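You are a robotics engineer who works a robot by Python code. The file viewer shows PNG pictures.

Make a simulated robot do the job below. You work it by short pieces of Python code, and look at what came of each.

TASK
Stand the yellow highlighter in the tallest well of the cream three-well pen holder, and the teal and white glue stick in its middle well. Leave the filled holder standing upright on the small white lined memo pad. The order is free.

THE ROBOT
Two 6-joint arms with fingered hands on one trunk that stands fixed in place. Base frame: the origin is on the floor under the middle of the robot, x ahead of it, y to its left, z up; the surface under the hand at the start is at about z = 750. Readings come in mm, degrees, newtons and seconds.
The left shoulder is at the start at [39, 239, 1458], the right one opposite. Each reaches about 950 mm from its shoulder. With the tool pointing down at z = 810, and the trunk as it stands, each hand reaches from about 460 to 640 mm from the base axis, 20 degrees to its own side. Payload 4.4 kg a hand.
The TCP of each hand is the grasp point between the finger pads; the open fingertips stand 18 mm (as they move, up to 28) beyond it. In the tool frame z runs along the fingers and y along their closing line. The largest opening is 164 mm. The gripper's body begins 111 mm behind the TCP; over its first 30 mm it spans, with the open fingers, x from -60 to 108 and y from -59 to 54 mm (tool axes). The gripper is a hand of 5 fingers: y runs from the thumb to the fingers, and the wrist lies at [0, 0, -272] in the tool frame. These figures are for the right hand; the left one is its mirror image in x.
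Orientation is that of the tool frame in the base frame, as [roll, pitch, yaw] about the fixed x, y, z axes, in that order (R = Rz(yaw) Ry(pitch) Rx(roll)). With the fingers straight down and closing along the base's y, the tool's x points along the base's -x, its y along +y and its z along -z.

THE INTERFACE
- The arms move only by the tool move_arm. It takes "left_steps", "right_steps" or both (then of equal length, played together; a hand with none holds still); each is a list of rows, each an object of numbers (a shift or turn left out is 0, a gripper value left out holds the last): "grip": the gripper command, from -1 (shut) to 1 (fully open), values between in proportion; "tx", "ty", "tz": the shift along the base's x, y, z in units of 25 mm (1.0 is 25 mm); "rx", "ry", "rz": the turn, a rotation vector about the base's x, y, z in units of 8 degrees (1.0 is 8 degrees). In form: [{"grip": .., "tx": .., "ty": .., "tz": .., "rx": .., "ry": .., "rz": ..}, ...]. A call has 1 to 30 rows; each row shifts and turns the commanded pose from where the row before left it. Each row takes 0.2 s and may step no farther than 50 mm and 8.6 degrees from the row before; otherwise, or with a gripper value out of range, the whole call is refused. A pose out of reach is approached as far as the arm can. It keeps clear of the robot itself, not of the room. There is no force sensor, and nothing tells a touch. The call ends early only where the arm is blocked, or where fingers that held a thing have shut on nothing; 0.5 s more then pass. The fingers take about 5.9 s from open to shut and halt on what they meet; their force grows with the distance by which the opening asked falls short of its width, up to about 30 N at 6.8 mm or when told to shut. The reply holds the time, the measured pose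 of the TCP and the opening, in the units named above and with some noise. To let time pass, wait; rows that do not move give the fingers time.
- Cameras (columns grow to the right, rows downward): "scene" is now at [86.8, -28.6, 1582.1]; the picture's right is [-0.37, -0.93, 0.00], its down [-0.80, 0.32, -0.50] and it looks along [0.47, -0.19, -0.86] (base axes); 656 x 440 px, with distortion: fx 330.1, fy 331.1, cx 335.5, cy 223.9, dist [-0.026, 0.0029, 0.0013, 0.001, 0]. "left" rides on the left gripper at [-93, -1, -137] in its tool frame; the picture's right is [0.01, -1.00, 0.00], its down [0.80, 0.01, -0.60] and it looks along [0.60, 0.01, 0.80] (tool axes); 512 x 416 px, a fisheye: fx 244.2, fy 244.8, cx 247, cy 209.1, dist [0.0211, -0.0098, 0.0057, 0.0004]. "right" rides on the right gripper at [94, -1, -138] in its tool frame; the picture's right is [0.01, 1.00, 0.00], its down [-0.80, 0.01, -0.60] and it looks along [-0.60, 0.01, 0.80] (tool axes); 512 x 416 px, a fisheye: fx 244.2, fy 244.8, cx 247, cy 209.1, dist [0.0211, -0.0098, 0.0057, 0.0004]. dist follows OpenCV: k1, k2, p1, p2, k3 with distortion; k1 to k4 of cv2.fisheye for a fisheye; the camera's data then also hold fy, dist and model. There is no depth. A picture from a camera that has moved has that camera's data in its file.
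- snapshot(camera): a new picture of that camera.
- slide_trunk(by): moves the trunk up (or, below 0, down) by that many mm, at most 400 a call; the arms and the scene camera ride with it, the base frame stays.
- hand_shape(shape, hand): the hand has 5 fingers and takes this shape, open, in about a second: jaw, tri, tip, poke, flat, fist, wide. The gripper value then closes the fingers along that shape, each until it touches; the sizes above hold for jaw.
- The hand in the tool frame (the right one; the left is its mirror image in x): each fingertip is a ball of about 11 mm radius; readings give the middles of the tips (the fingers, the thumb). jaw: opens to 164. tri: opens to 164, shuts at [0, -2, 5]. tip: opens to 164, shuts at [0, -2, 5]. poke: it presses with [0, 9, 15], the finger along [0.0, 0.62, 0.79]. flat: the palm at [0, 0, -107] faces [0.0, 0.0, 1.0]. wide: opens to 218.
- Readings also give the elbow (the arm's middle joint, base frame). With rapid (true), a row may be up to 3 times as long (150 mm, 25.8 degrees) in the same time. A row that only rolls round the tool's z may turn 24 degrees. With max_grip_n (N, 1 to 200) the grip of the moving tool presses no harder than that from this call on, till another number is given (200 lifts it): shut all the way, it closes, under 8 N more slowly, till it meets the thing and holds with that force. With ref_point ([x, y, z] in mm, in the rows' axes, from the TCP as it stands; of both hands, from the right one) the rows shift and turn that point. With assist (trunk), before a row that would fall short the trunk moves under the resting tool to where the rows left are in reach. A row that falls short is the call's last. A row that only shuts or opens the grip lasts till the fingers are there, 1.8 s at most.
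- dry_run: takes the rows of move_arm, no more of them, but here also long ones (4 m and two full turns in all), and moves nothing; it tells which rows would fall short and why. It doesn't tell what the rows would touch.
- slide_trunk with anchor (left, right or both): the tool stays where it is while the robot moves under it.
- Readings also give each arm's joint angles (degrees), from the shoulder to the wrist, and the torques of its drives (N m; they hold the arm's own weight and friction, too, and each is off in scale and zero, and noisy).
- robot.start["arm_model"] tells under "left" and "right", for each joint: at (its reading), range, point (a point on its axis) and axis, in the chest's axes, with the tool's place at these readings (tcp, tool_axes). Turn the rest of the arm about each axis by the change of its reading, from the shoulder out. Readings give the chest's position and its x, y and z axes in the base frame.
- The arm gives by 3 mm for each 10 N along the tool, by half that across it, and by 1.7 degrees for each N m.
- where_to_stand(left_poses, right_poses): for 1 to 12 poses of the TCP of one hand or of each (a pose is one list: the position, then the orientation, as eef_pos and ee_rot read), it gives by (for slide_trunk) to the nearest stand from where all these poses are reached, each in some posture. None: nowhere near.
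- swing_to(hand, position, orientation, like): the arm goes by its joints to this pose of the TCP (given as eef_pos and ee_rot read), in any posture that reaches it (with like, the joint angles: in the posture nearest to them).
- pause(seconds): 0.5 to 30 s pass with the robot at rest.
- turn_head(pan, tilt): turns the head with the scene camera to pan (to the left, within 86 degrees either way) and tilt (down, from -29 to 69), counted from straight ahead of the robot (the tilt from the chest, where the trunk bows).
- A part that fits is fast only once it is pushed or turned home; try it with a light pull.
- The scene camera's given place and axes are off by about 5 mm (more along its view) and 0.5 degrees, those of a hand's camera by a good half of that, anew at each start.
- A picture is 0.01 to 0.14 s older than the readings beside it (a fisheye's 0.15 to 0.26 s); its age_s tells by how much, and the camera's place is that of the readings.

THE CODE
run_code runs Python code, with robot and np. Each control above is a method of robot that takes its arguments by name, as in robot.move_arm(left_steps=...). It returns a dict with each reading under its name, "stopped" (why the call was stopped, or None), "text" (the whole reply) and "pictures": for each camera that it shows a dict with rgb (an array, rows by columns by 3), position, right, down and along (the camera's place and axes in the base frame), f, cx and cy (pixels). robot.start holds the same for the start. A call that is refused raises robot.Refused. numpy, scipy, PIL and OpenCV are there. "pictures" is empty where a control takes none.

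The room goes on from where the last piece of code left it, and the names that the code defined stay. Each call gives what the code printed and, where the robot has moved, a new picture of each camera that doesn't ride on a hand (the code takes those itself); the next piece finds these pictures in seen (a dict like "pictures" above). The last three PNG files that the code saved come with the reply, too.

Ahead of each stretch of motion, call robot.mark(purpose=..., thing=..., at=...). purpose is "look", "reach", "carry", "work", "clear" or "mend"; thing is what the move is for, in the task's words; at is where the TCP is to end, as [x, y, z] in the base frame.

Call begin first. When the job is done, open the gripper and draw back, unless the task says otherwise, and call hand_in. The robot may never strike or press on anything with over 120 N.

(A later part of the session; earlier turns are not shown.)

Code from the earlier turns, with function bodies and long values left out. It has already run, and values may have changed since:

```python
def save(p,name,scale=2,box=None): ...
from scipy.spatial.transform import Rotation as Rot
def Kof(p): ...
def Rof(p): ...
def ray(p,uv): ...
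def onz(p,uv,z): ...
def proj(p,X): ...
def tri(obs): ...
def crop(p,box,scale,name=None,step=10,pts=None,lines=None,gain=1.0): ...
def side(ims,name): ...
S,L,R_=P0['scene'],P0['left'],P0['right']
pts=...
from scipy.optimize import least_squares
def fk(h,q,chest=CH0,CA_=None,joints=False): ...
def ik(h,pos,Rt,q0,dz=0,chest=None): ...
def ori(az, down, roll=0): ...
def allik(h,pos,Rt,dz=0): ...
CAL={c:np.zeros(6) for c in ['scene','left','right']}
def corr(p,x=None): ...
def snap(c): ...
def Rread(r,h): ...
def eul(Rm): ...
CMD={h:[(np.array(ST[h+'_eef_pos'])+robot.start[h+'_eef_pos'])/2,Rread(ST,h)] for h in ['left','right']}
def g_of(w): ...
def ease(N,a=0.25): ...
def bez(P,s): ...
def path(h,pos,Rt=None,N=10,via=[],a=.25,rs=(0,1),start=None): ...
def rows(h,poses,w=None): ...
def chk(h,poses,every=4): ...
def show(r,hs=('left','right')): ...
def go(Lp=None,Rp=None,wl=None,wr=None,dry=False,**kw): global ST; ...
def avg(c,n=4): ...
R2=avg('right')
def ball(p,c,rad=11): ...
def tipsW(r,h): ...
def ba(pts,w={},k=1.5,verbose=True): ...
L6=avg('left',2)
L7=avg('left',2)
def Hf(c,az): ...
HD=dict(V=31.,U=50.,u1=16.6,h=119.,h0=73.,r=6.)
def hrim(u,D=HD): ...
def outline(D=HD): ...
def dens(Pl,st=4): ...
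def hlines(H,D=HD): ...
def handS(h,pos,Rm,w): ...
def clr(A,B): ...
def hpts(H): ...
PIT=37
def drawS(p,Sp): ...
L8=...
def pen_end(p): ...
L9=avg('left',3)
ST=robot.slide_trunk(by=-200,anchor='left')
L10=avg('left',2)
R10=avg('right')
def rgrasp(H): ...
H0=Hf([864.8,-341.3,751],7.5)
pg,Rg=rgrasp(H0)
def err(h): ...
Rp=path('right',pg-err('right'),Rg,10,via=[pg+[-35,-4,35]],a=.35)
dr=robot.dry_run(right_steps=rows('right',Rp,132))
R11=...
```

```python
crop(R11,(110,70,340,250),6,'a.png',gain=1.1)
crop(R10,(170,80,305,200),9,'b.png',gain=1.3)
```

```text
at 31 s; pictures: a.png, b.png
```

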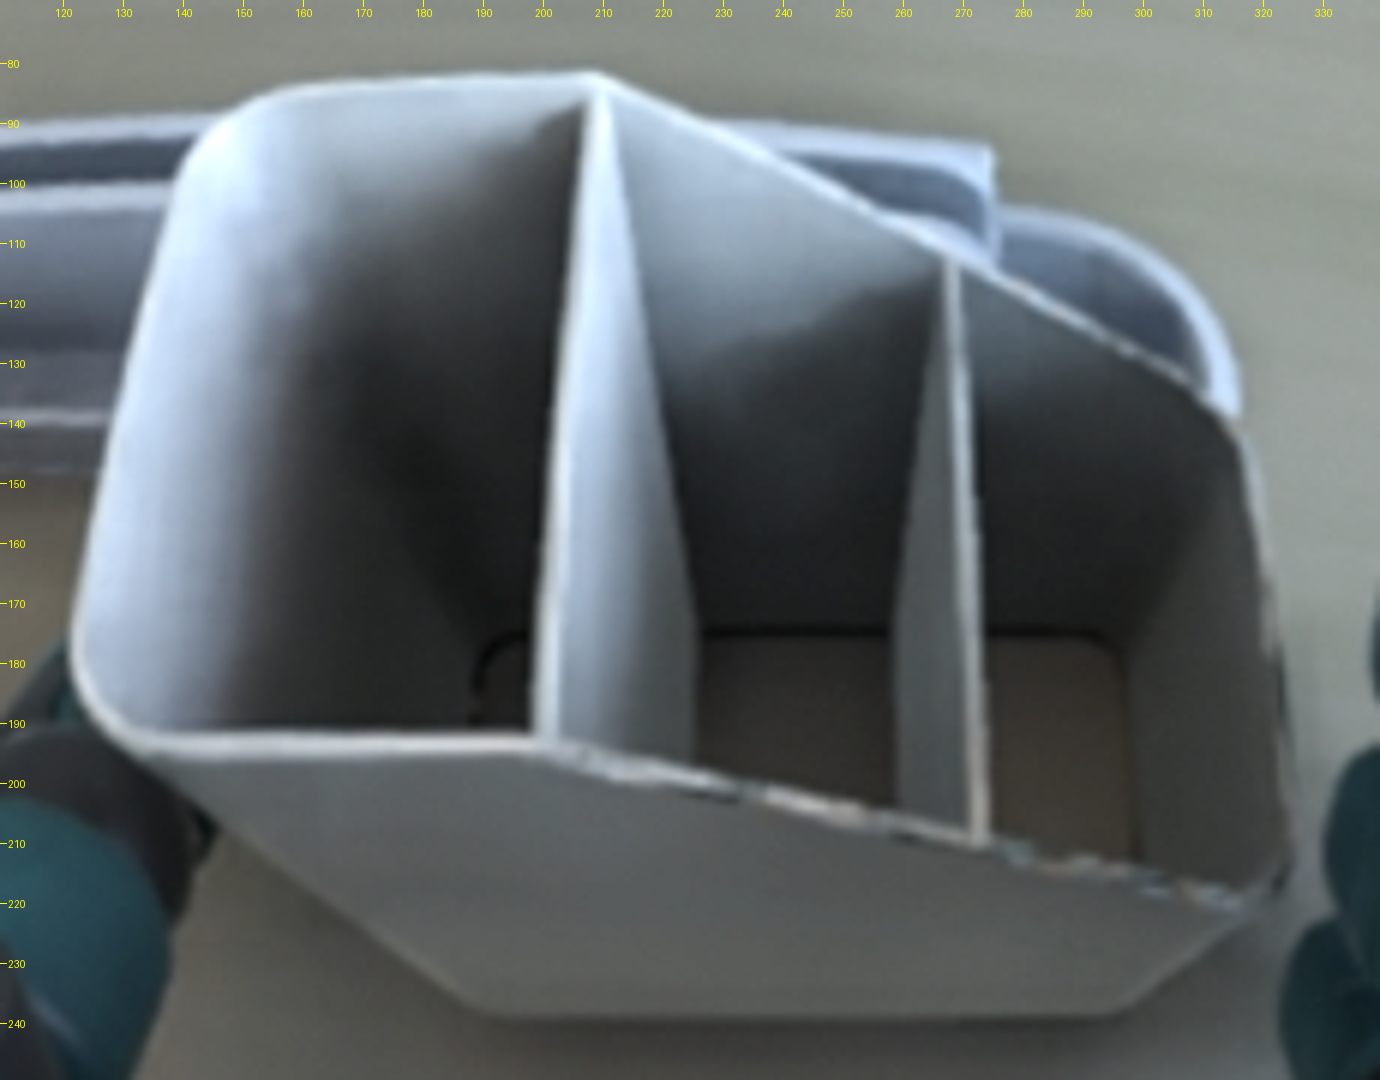

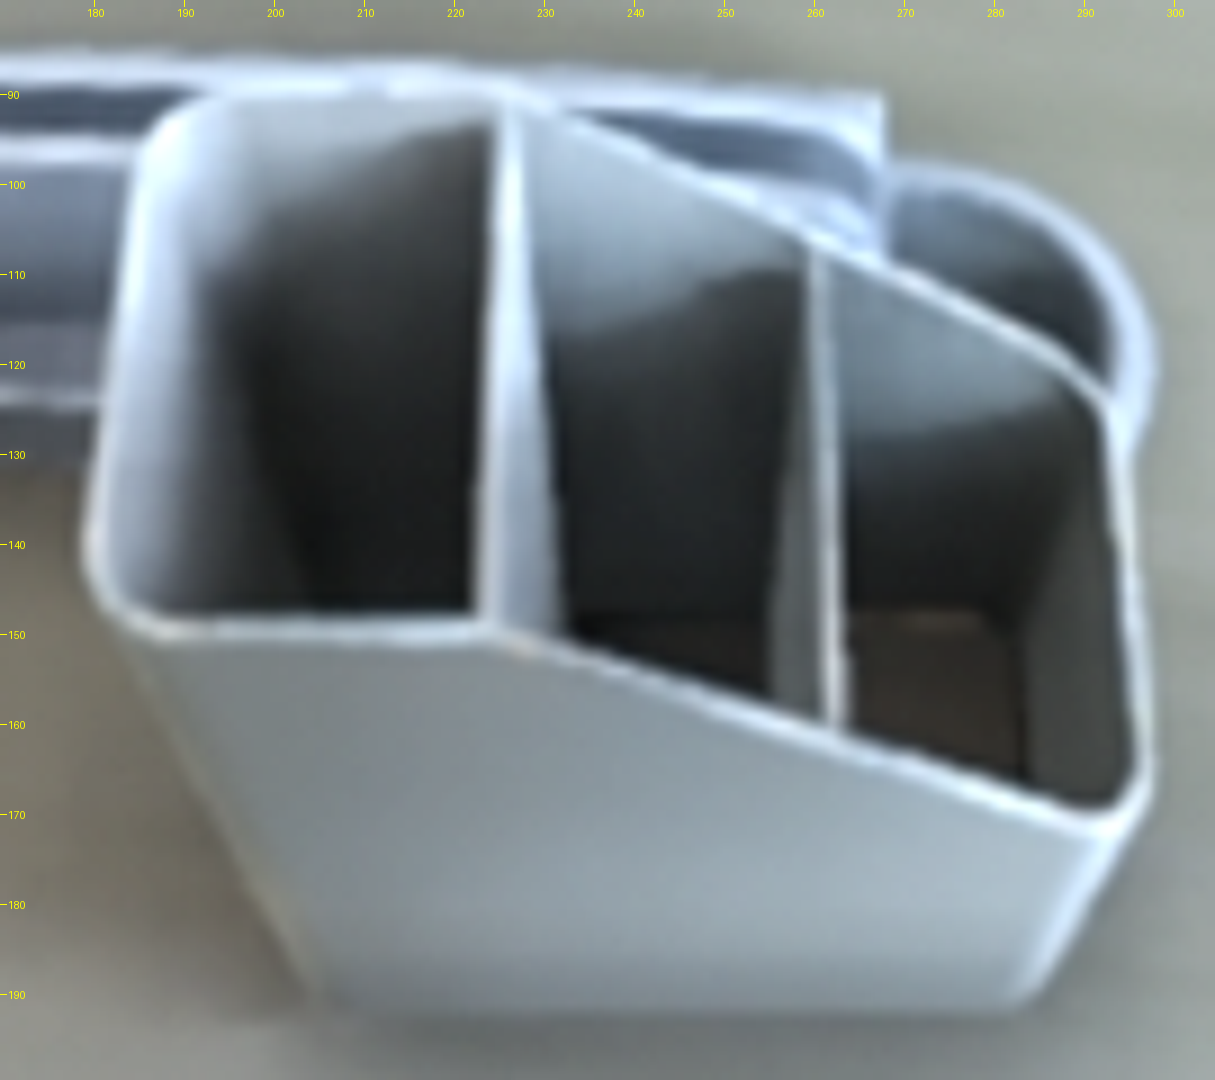

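```python
def uvc(box,sc,P): return np.array(P,float)/sc+np.array(box[:2])-.5
def dpoly(P,Ln):
    A=Ln[:-1][None];B=Ln[1:][None];P=P[:,None];AB=B-A;t=np.clip(((P-A)*AB).sum(2)/np.maximum((AB**2).sum(2),1e-9),0,1)
    D=P-(A+t[...,None]*AB);n=np.linalg.norm(D,axis=2);i=n.argmin(1);k=np.arange(len(i))
    return n[k,i]*np.sign(AB[0,i,0]*D[k,i,1]-AB[0,i,1]*D[k,i,0])
b1=(110,70);b2=(170,80)
OBS=[(R11,0,uvc(b1,6,[(330,88),(450,81),(590,77),(680,118),(800,177),(950,255),(1080,323),(1180,376),(1250,480),(1272,620),(1287,800),(1220,900),(1090,869),(980,843),(820,806),(620,767),(545,745),(350,744),(170,744),(95,712),(80,640),(103,490),(135,350),(170,220),(215,130)])),
(R11,1,uvc(b1,6,[(520,1017),(800,1018),(1080,1016)])),
(R11,2,uvc(b1,6,[(595,110),(568,350),(552,550),(545,720)])),
(R11,3,uvc(b1,6,[(952,275),(965,480),(975,680),(980,820)])),
(R10,0,uvc(b2,9,[(300,92),(480,87),(620,138),(820,245),(950,298),(1050,348),(1120,470),(1135,620),(1145,750),(1080,820),(950,778),(835,738),(650,678),(485,632),(330,631),(180,631),(110,600),(94,530),(112,350),(133,200)])),
(R10,1,uvc(b2,9,[(450,1012),(700,1013),(980,1012)])),
(R10,2,uvc(b2,9,[(507,120),(493,350),(484,590)])),
(R10,3,uvc(b2,9,[(820,270),(828,500),(834,710)])),
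(R2,0,np.array([(222,171),(252,176.4),(264,179.7),(272.3,195),(272.4,207),(262,212.2),(243,209.5),(222,207.8),(209.6,198),(210.3,182)])),
(R2,1,np.array([(230,221.2),(260,221.3)])),
(R_,0,np.array([(267,252.2),(250,249.3),(235,242.2),(240,261.6),(253,268.6),(270,272),(277.3,260)])),
]
keys=['V','U','u1','h','h0','r']
def hl2(H,D):
    Ls=hlines(H,D); D2=dict(D); D2['V']+=.9; D2['U']+=.9; Ls[1]=hlines(H,D2)[1]; return Ls
def f(x):
    H=Hf(x[:3],x[3]); D=dict(zip(keys,x[4:10])); Ls=hl2(H,D); cal=CAL['right']+x[10:16]; r=[x[10:16]/[1,1,1.5,.15,.15,.15],[(x[2]-751)/1]]
    per={id(R11):x[16:22],id(R10):x[22:28],id(R2):x[28:34],id(R_):x[34:40]}; r.append(x[16:40]/np.tile([.4,.4,.4,.12,.12,.12],4))
    for p,i,P in OBS: r.append(dpoly(P,proj(corr(p,cal+per[id(p)]),Ls[i]))/.5)
    return np.concatenate(r)
s=least_squares(f,np.r_[864.8,-341.3,751,7.5,[HD[k] for k in keys],np.zeros(30)],loss='soft_l1',diff_step=None)
print(np.round(s.x,2).tolist(),np.abs(s.fun).max(),np.sqrt((s.fun**2).mean()))
H0=Hf(s.x[:3],s.x[3]); HD.update(dict(zip(keys,s.x[4:10]))); CAL['right']=CAL['right']+s.x[10:16]
print((tipsW(ST,'right')-H0[0])@H0[1])
crop(R11,(110,70,340,250),5,'a.png',gain=1.1,lines=[proj(corr(R11),l) for l in hl2(H0,HD)])
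```

```text
[865.98, -342.15, 751.01, 8.25, 30.93, 53.59, 16.44, 116.71, 63.24, 9.86, 0.56, -0.87, -0.05, -0.06, -0.02, -0.01, 0.09, -0.46, -0.38, 0.0, 0.03, 0.03, -0.01, 0.41, 0.55, -0.3, -0.05, -0.01, -0.04, -0.04, -0.06, 0.04, -0.02, -0.01, 0.04, -0.05, 0.0, 0.04, 0.02, -0.02] 2.496561747999111 0.8076670229861904
[[ 17.2 -78.4  86.6]
 [  0.4 -77.5  62.6]
 [-17.  -78.   40.4]
 [-34.5 -78.3  17.3]
 [ -9.9  79.1  55. ]]
at 31 s; pictures: a.png
```

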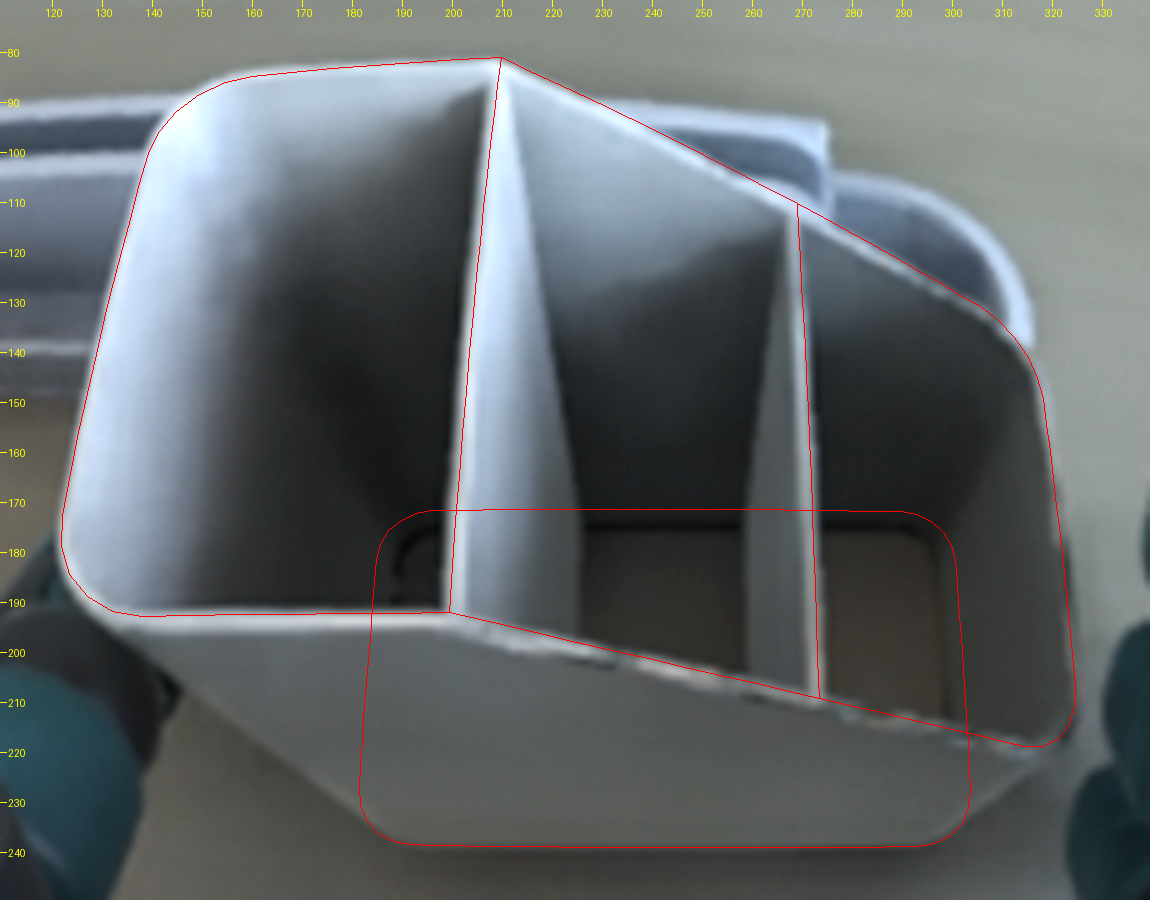

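```python
PIT=39
def rgrasp(H):
    Rm=H[1]@ori(0,PIT,180); return H[0]+H[1]@np.array([-6,0,47.8])-7*Rm[:,2],Rm
pg,Rg=rgrasp(H0); print(pg)
Rp=path('right',pg-err('right'),Rg,3,a=.3); Rp+=[Rp[-1]]*3
robot.mark(purpose="reach",thing="cream three-well pen holder",at=pg.tolist())
r=go(None,Rp,wr=0,max_grip_n=16)
R12=snap('right');R12=avg('right',2);ST12=ST
crop(R12,(80,30,440,300),3,'a.png',lines=[proj(corr(R12),l) for l in hl2(H0,HD)],step=20,gain=1.2)
print((tipsW(ST,'right')-H0[0])@H0[1]); print(ST['left_grip_width'],pen_end(snap('left')))
```

```text
[ 854.7 -343.8  803.2]
stopped: None clock 32.5
right pos [855.8, -343.4, 802.8] err [-2.8  0.7 -0.1] roterr [ 0.3  0.2 -0.1] w 105.6
   tips [[43.3, 61.3, 5.7], [14.5, 62.2, 5.7], [-13.5, 62.0, 6.0], [-42.8, 62.6, 7.0], [0.4, -69.3, 3.9]]
   q [49.7, 21.7, 0.0, 30.7, 42.3, -32.7, 62.2] tau [27.49, 11.12, -0.81, 10.79, 0.56, 1.71, -0.29]
[[ 21.5 -61.3  81.4]
 [  3.3 -62.   59.1]
 [-14.2 -61.7  37.2]
 [-31.9 -62.1  13.8]
 [ -6.9  69.5  50. ]]
9.5 (np.float64(252.19), np.float64(271.27))
at 32 s; pictures: scene, a.png
```

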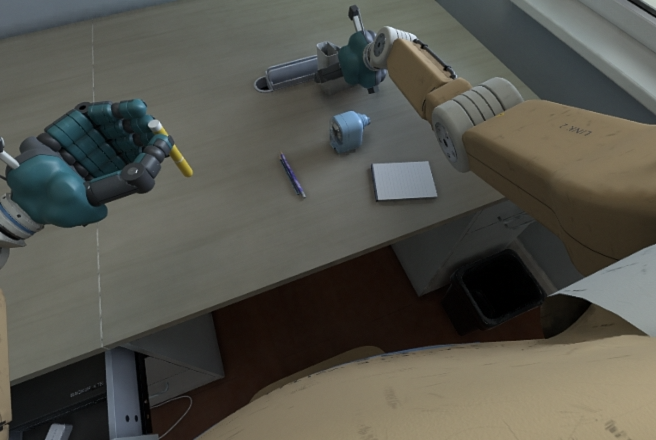

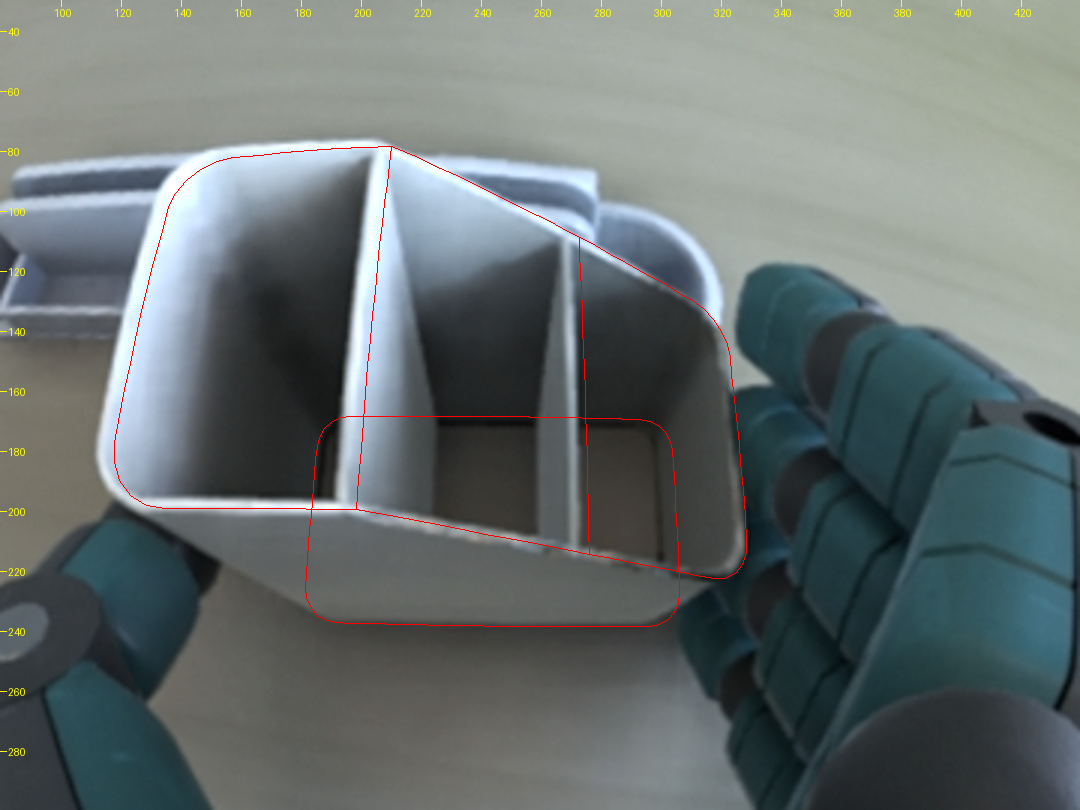

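```python
HF=Hf([590,-10,778],60); pf,Rf=rgrasp(HF)
p=CMD['right'][0]
Rp=path('right',pf-err('right'),Rf,22,via=[p+[-5,0,125],[650,-85,915]],a=.3,rs=(.1,1))
SH=np.array([[648,-285,790,58],[658,-340,780,25]],float)
pl,Rl=np.array(ST['left_eef_pos']),Rread(ST,'left')
LS=np.vstack([handS('left',pl,Rl,12),[list(pl+Rl@[x,-5,16])+[10] for x in range(-20,101,10)]])
Hrel=(Rg.T@(H0[0]-pg),Rg.T@H0[1])
def Hat(p,Rm): return p+Rm@Hrel[0],Rm@Hrel[1]
cl=[(clr(np.vstack([handS('right',p,Rm,106),hpts(Hat(p,Rm))]),SH),clr(np.vstack([handS('right',p,Rm,106),hpts(Hat(p,Rm))]),LS)) for p,Rm in Rp]
print(np.array(cl).T.round())
chk('right',Rp,7)
dr=robot.dry_run(right_steps=rows('right',Rp,0)); print(dr['text'])
if 'every row is in reach' in dr['text'] and np.min(cl)>20:
    robot.mark(purpose="carry",thing="cream three-well pen holder",at=pf.tolist())
    r=go(None,Rp,wr=0)
    snap('right');R13=avg('right',3);L13=avg('left',3);S13=avg('scene',3);ST13=ST
    save(R13,'a.png',2);save(L13,'b.png',2);save(S13,'c.png',2)
```

```text
[[ 31.  35.  39.  44.  50.  56.  61.  65.  69.  62.  54.  45.  42.  46.
   56.  71.  84.  95. 103. 107. 110. 110.]
 [415. 415. 413. 410. 407. 398. 376. 349. 319. 287. 254. 220. 187. 157.
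  129. 106.  88.  70.  58.  52.  49.  48.]]
right 0 [ 858.5 -344.   804.8] [ 51.8  21.8   0.   27.6  42.3 -33.2  61.5] 0.0
right 7 [ 808.  -284.5  880.8] [ 40.1  23.6   0.   63.4  40.4 -55.6  67.7] 0.0
right 14 [652.2 -94.6 878.1] [ 25.    9.7   0.   94.7  40.8 -75.9  56.7] 0.0
right 21 [587.  -20.6 830.3] [ 19.6   0.5   0.   94.9  41.1 -80.3  41.3] 0.0
every row is in reach
right fingertips at the last pose, as now bent (base frame): [[654.0, -23.0, 861.0], [645.0, -39.0, 838.0], [636.0, -54.0, 817.0], [627.0, -70.0, 794.0], [527.0, 18.0, 829.0]]
stopped: None clock 37.9
right pos [585.5, -18.9, 831.7] err [-1.5  1.7  1.4] roterr [-0.2  0.1 -0. ] w 101.3
   tips [[43.2, 59.8, 7.3], [14.2, 60.2, 7.5], [-14.0, 59.8, 7.0], [-42.4, 60.3, 6.8], [0.2, -67.3, 2.9]]
   q [18.2, -0.2, 0.0, 95.3, 40.6, -78.8, 39.4] tau [18.35, -0.96, -0.83, 11.01, 1.71, 1.43, -0.26]
at 38 s; pictures: scene, a.png, b.png, c.png
```

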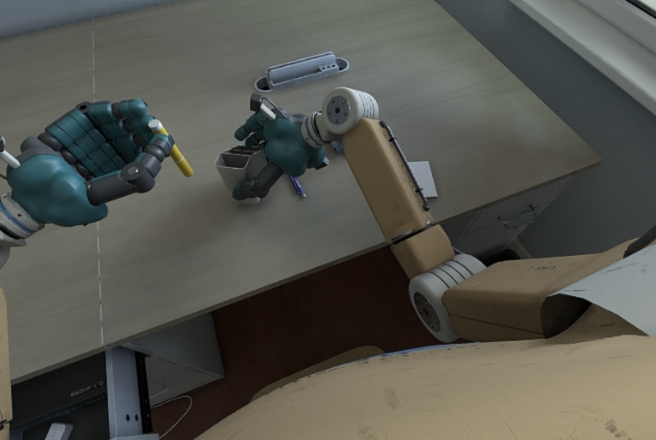

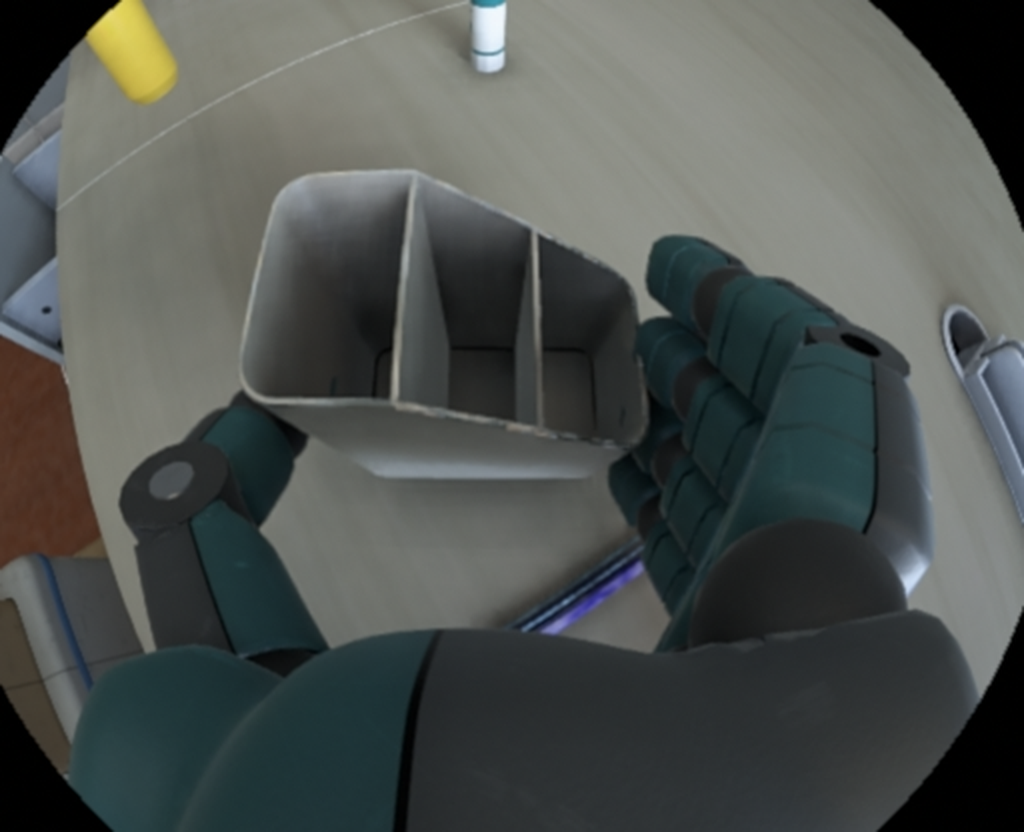

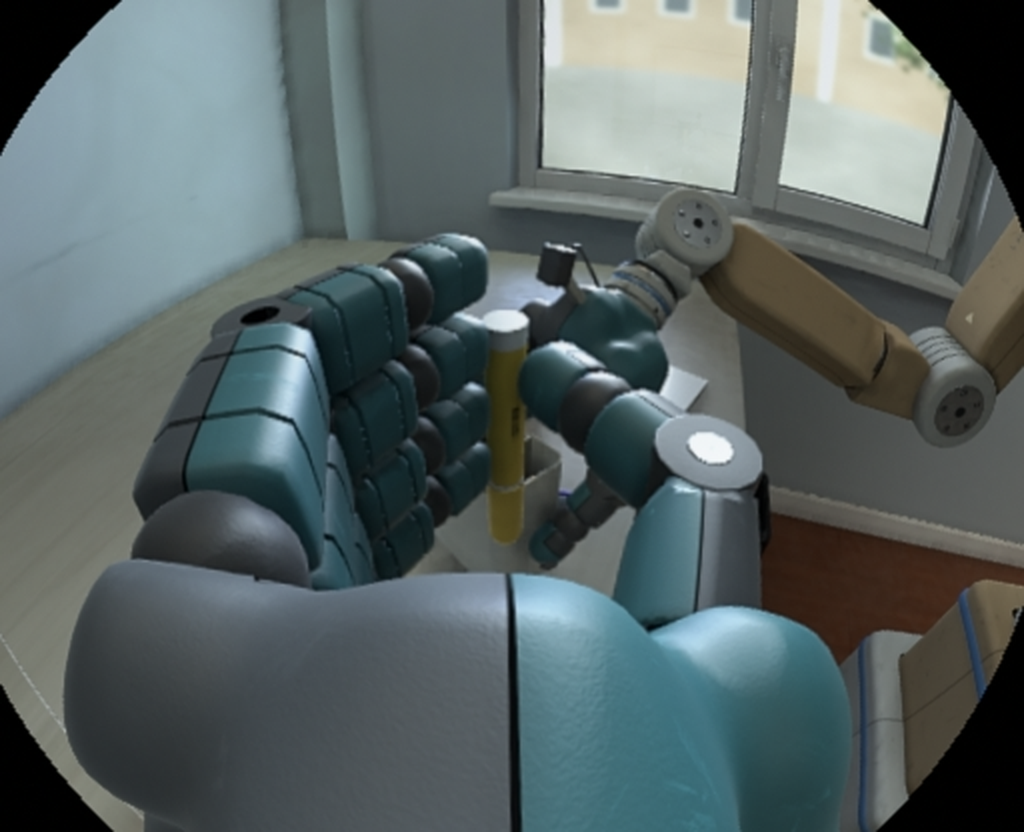

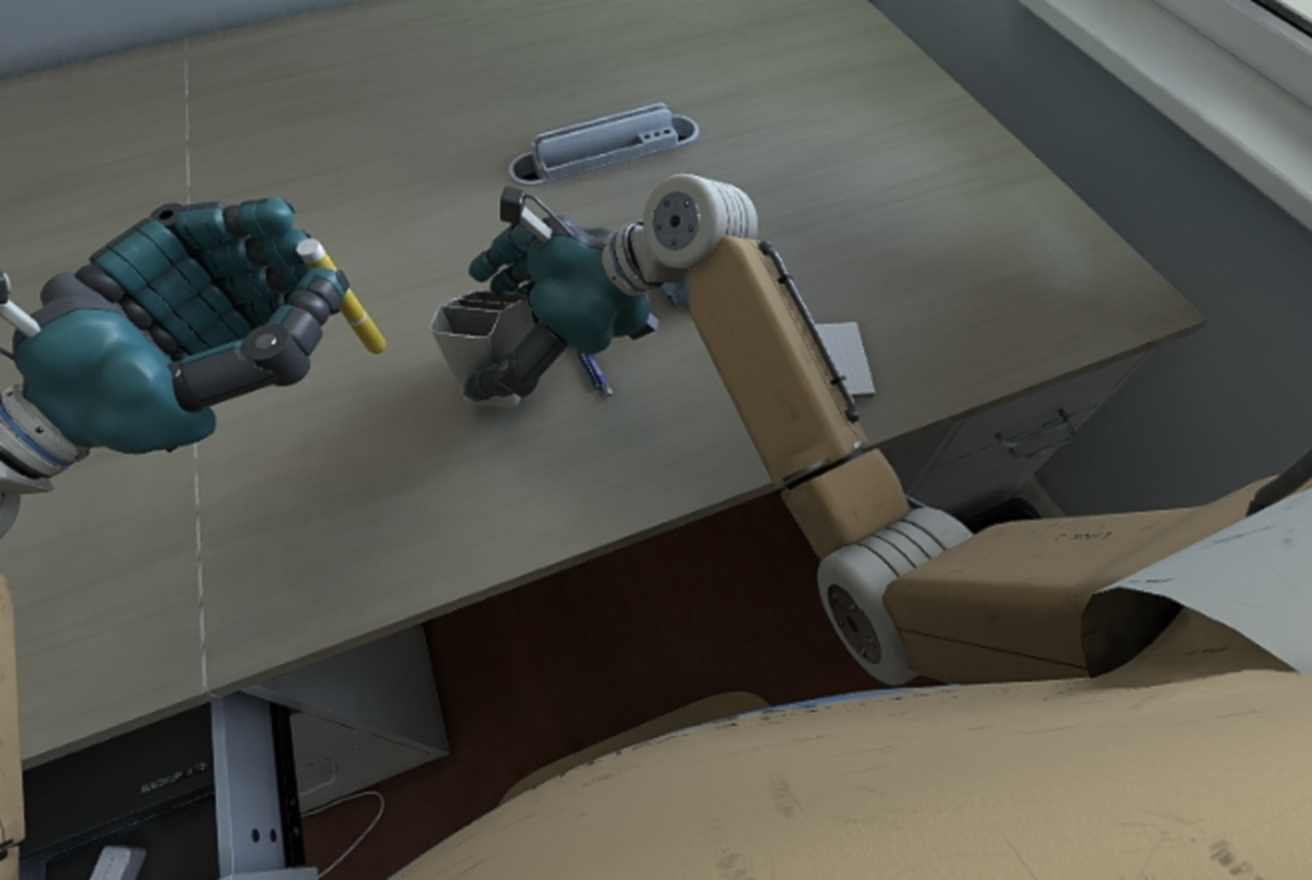

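```python
crop(R13,(110,70,340,250),6,'a.png',gain=1.3)
side([crop(R13,(35,0,105,60),8),crop(S13,(140,110,205,185),8,gain=1.3),crop(L13,(225,145,285,285),5)],'b.png')
side([crop(R13,(225,0,265,45),12),crop(S13,(205,135,275,210),10,gain=1.6)],'c.png')
```

```text
at 38 s; pictures: a.png, b.png, c.png
```

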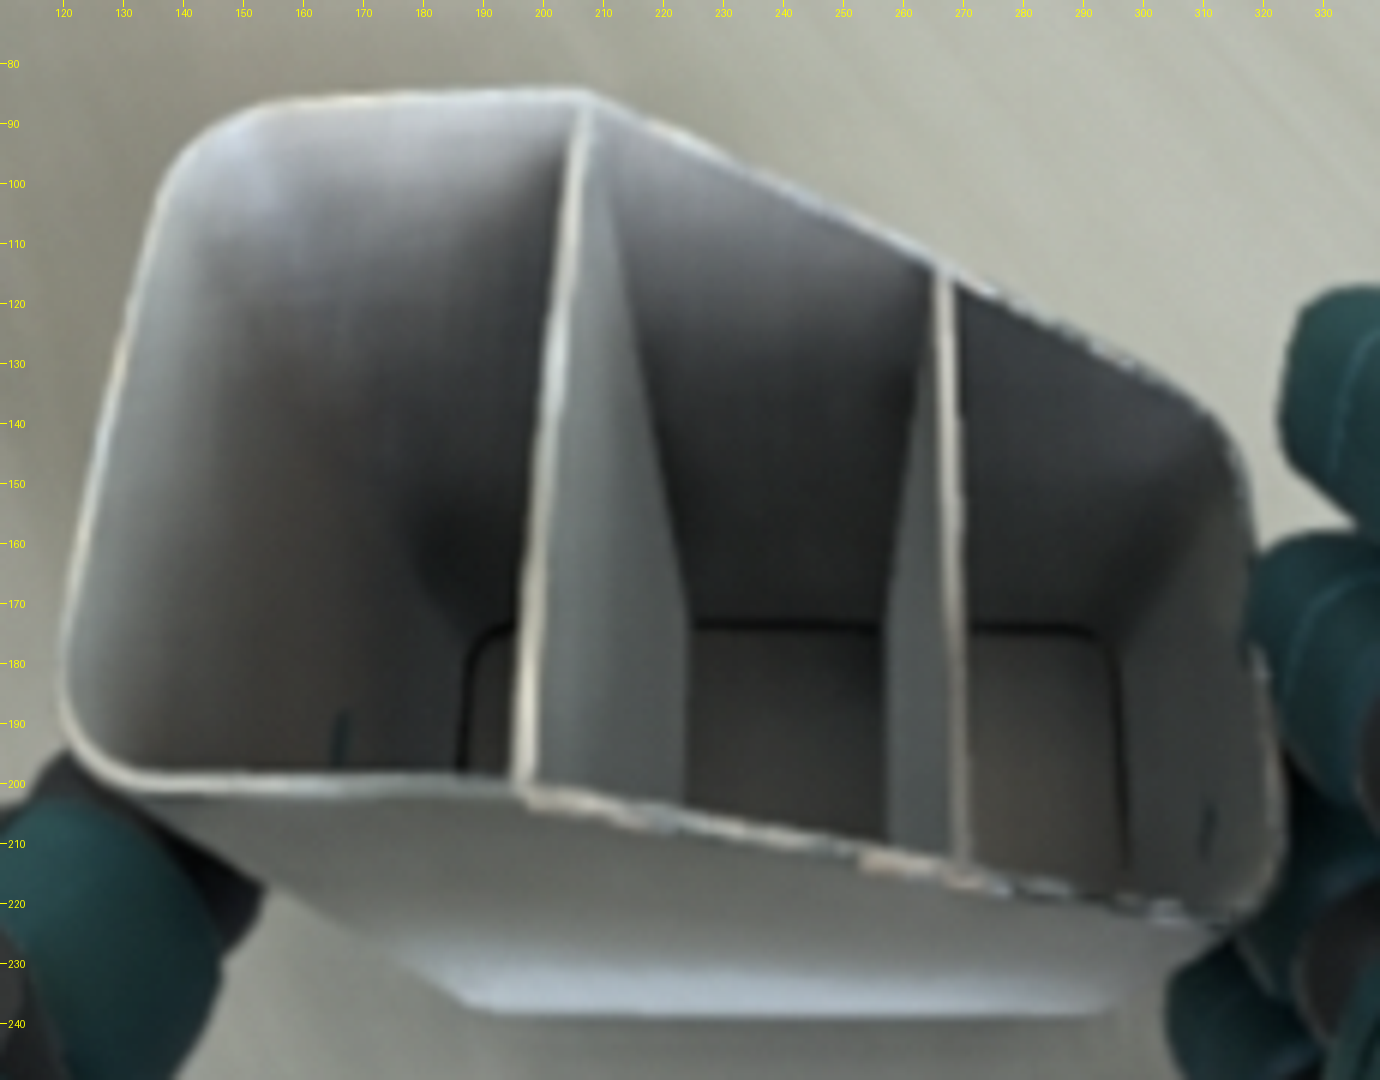

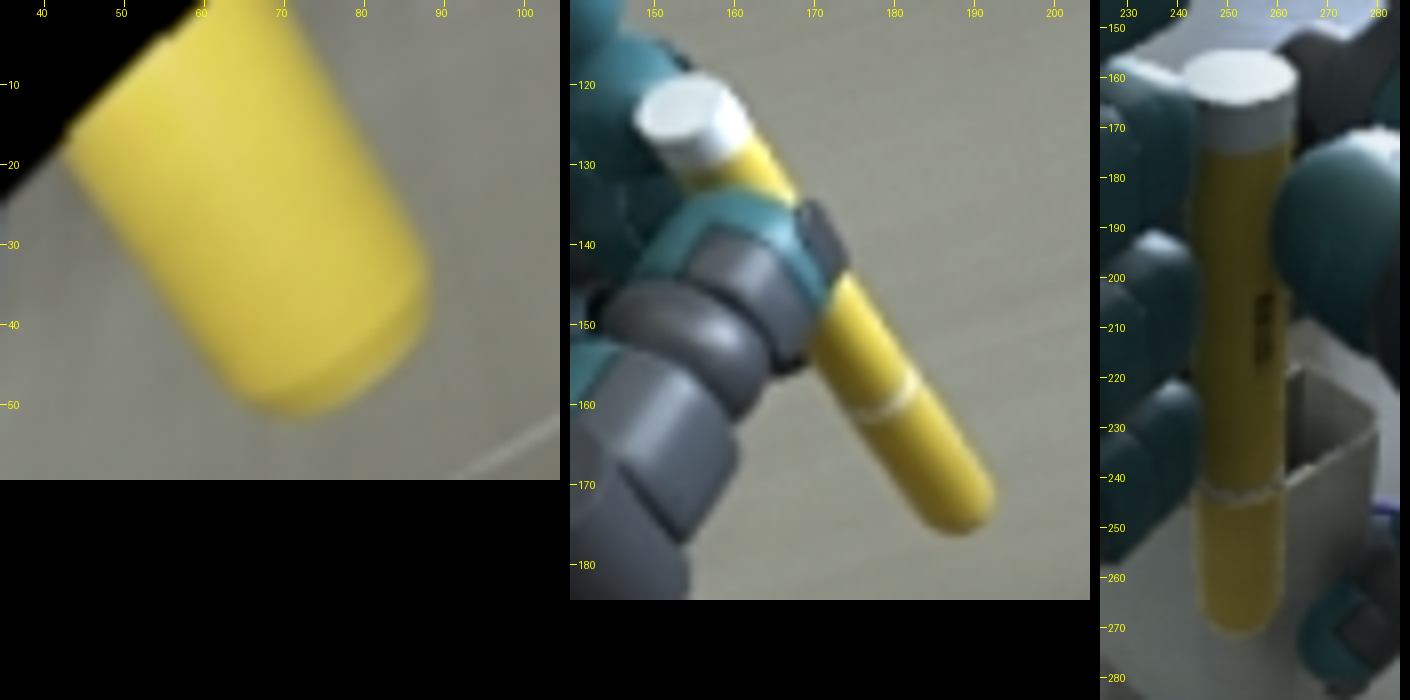

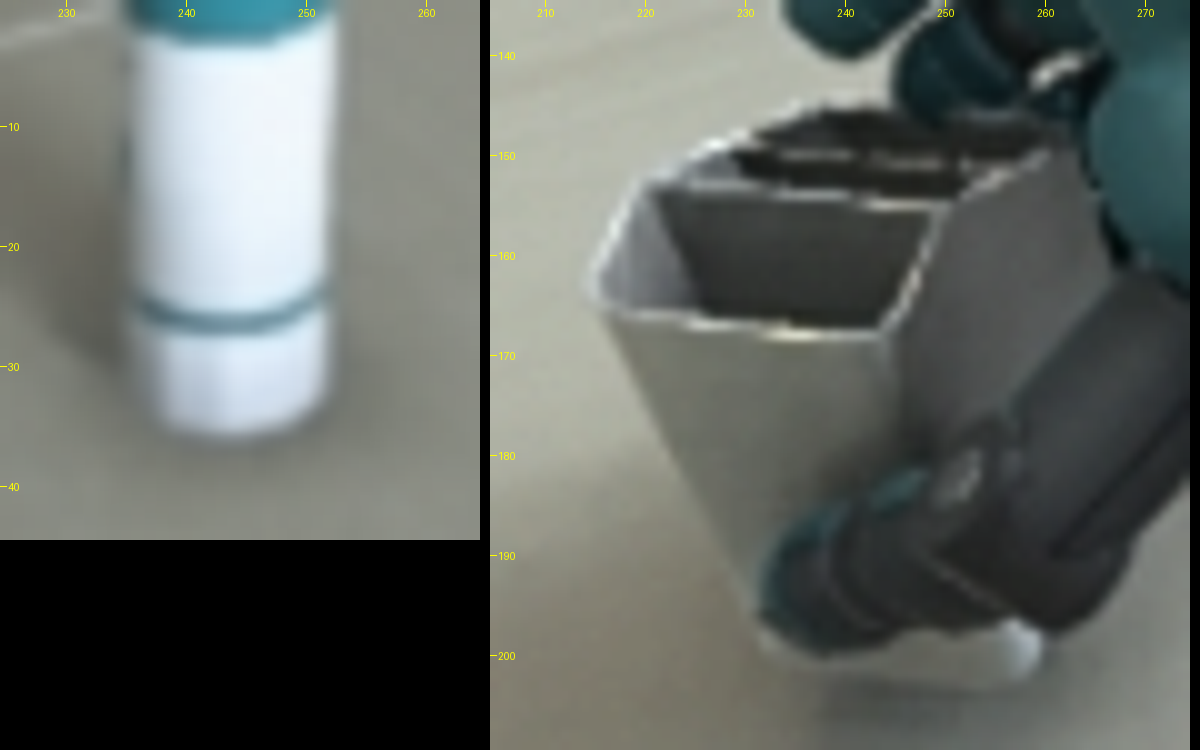

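```python
def pose(r,h): return np.array(r[h+'_eef_pos']),Rread(r,h)
def fitH(obs,Hg):
    def mk(x): return Hg[0]+x[:3],Hg[1]@Rot.from_rotvec(np.radians(x[3:])).as_matrix()
    def f(x):
        Ls=hl2(mk(x),HD); return np.concatenate([dpoly(P,proj(corr(p),Ls[i]))/.5 for p,i,P in obs]+[x/10])
    s=least_squares(f,np.zeros(6),loss='soft_l1'); print('fit',np.round(s.x,1),'rms',np.sqrt((s.fun**2).mean()).round(2)); return mk(s.x)
O13=[(R13,0,uvc(b1,6,[(340,101),(480,96),(670,130),(820,205),(942,268),(1060,330),(1160,380),(1243,480),(1264,690),(1278,800),(1180,915),(1060,892),(960,874),(890,860),(740,830),(570,801),(400,786),(220,784),(95,755),(66,680),(85,530),(120,365),(160,210),(215,130)])),
(R13,1,uvc(b1,6,[(520,1012),(800,1017),(1080,1014)])),
(R13,2,uvc(b1,6,[(580,150),(555,380),(535,600),(523,760)])),
(R13,3,uvc(b1,6,[(944,300),(952,500),(959,700),(961,840)]))]
H13=fitH(O13,Hat(*pose(ST13,'right')))
print(H13[0],eul(H13[1]))
pr,Rr=pose(ST13,'right'); Hrel=(Rr.T@(H13[0]-pr),Rr.T@H13[1])
top,e1=tri([(corr(S13),(153.2,122.7)),(corr(L13),(252,159.6))])
bot,e2=tri([(corr(S13),(187.8,172.4)),(corr(L13),(252.1,266)),(corr(R13),(76,44))])
pl,Rl=pose(ST13,'left')
print(top,e1,bot,e2,np.linalg.norm(top-bot),(top-pl)@Rl,(bot-pl)@Rl)
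b2_,e2=tri([(corr(S13),(187.8,172.4)),(corr(L13),(252.1,266))]); print((b2_-pl)@Rl,e2)
print('glue',tri([(corr(p),uv) for p,uv in pts['glue_bot']]+[(corr(R13),(243.8,31.3))]), onz(corr(R13),[(235.3,12),(252.3,12)],785))
side([crop(S13,(205,135,275,210),8,gain=1.6,lines=[proj(corr(S13),l) for l in hl2(H13,HD)]),crop(L13,(210,200,300,300),7,gain=1.6,lines=[proj(corr(L13),l) for l in hl2(H13,HD)])],'a.png')
```

```text
fit [-3.1 -1.5 -4.2  0.3  0.1  0.1] rms 1.09
[588.1 -10.6 775.2] [ 0.3  0.3 60.1]
[ 533.6   91.3 1037.8] [array([-0. , -0.1]), array([0.1, 0.2])] [535.3  85.7 916.5] [array([0.4, 0.3]), array([-0.1,  0.1]), array([ 0.1, -1.4])] 121.45625272696857 [-21.2  -3.7  11.3] [100.1  -4.1  16.1]
[99.2 -4.1 15.6] [array([0. , 0.1]), array([-0.1, -0.1])]
glue (array([724.6, 233. , 752.3]), [array([0.3, 0.3]), array([ 0.2, -0.1]), array([-0.6,  0.6]), array([-0.3, -0.2]), array([-1.5, -0.3])]) [[718.6 242.8 785. ]
 [740.  230.8 785. ]]
at 38 s; pictures: a.png
```

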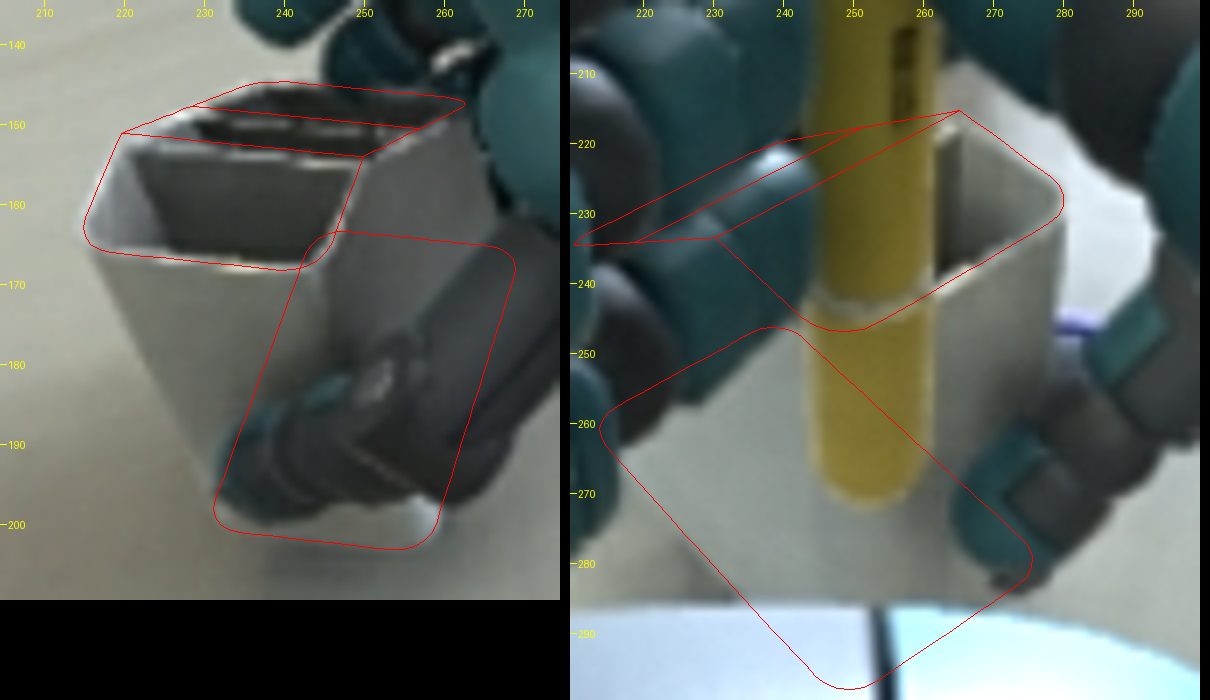

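```python
PB=np.array([99.7,-4.1,16.]); PT=np.array([-21.2,-3.7,11.3])
Rl_t=ori(-68,2.2)
def rerr(h): return Rread(ST,h)@CMD[h][1].T
def left_for(pt_tool,vuw,Rm,H): return H[0]+H[1]@np.array(vuw,float)-Rm@pt_tool
ph=left_for(PB,[3,35.3,127],Rl_t,H13)
pe=left_for(PB,[3,35.3,76],Rl_t,H13)
RS=handS('right',*pose(ST,'right'),102)
print(ph,pe,[(round(clr(handS('left',p,Rl_t,w),RS)),round(clr(handS('left',p,Rl_t,w),hpts(H13)),1)) for p,w in ((ph,10),(pe,10),(pe,35))])
Lp=path('left',ph-err('left'),rerr('left').T@Rl_t,9,via=[ph-err('left')+[-3,8,14]],a=.35)
dr=robot.dry_run(left_steps=rows('left',Lp+[(pe-err('left'),Lp[-1][1])],0)); print(dr['text'])
if 'every row is in reach' in dr['text']:
    robot.mark(purpose="carry",thing="yellow highlighter",at=pe.tolist())
    r=go(Lp,wl=0)
    snap('right');R14=avg('right',2);L14=avg('left',2);S14=avg('scene',2);ST14=ST
    pl,Rl=pose(ST,'left'); H=Hat(*pose(ST,'right')); P=[pl+Rl@PB,pl+Rl@PT]; print((np.array(P)-H[0])@H[1])
    side([crop(R14,(60,0,340,250),3,gain=1.3,pts=proj(corr(R14),P),step=20),crop(L14,(190,200,320,330),5,gain=1.5,pts=proj(corr(L14),P))],'a.png')
    crop(S14,(175,80,295,210),7,'b.png',gain=1.5,pts=proj(corr(S14),P))
```

```text
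[ 559.1   22.8 1002.6] [558.8  22.6 951.6] [(44, np.float64(55.4)), (48, np.float64(4.9)), (41, np.float64(4.7))]
every row is in reach
left fingertips at the last pose, as now bent (base frame): [[572.0, 19.0, 995.0], [572.0, 20.0, 966.0], [572.0, 21.0, 938.0], [571.0, 22.0, 909.0], [538.0, 10.0, 952.0]]
stopped: None clock 40.6
left pos [558.9, 21.4, 1003.8] err [-2.4  1.6  2.7] roterr [-0.4  0.1  0.2] w 9.6
   tips [[-43.5, 12.9, 5.9], [-14.0, 12.2, 6.2], [13.9, 12.1, 6.5], [43.0, 11.7, 6.0], [0.3, -22.6, 3.2]]
   q [14.5, 10.8, 0.0, 101.2, 87.3, -64.9, 27.5] tau [18.97, 1.83, 0.65, 9.94, 2.08, 0.77, 0.09]
[[  1.8  35.4 128.3]
 [  1.6  35.2 249.2]]
at 41 s; pictures: scene, a.png, b.png
```

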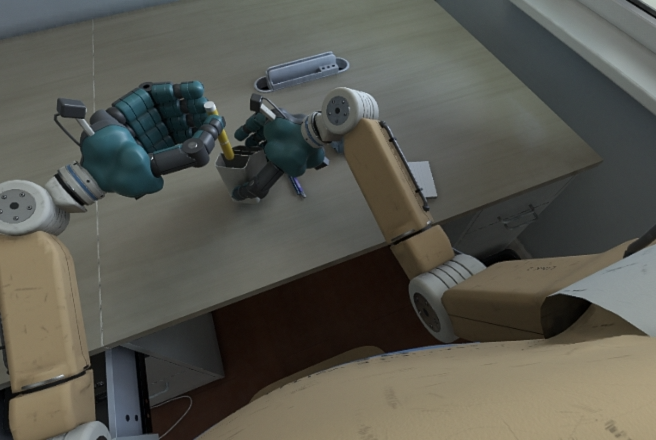

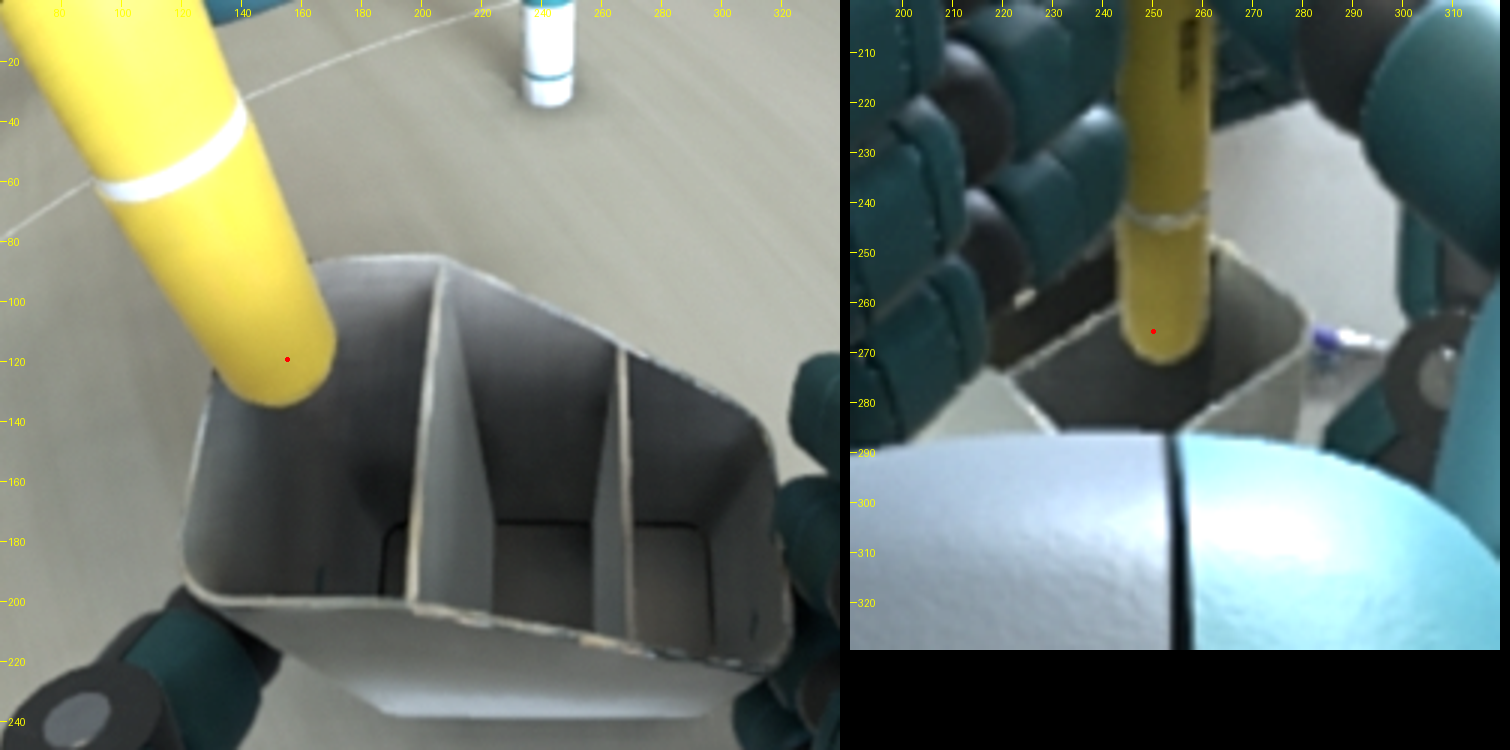

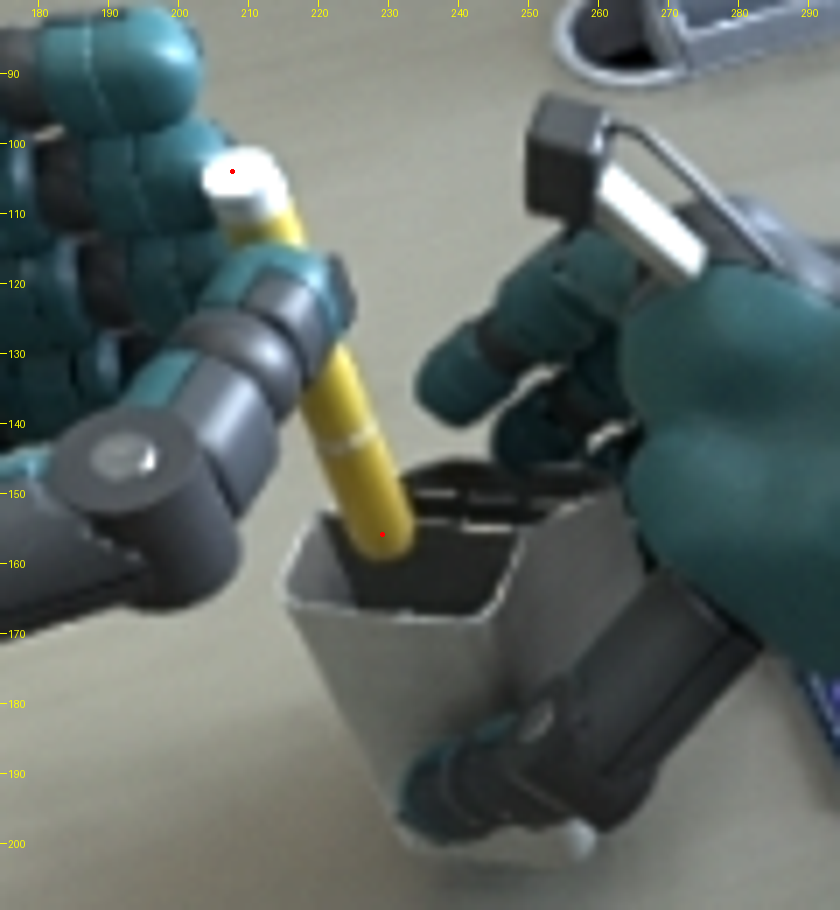

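```python
Lp=path('left',CMD['left'][0]+H[1]@[0,-1,-53.5],N=7,a=.35)
r=go(Lp,wl=0)
snap('right');R15=avg('right',2);L15=avg('left',2);S15=avg('scene',2);ST15=ST
pl,Rl=pose(ST,'left'); H=Hat(*pose(ST,'right')); P=[pl+Rl@PB,pl+Rl@PT]; print((np.array(P)-H[0])@H[1])
side([crop(R15,(60,0,340,250),3,gain=1.3,pts=proj(corr(R15),P),step=20),crop(L15,(190,200,320,330),5,gain=1.5,pts=proj(corr(L15),P))],'a.png')
```

```text
stopped: None clock 42.3
left pos [559.2, 20.3, 950.6] err [-2.6  1.2  3. ] roterr [-0.4  0.1  0.2] w 9.8
   tips [[-43.5, 12.9, 5.9], [-14.0, 12.2, 6.2], [13.9, 12.1, 6.5], [43.0, 11.7, 6.0], [0.3, -22.6, 3.2]]
   q [12.6, 8.9, 0.0, 94.1, 89.6, -65.2, 17.5] tau [17.69, 1.92, 0.49, 10.71, 2.22, 0.55, 0.1]
[[  1.3  34.2  74.9]
 [  1.3  34.  195.9]]
at 42 s; pictures: scene, a.png
```

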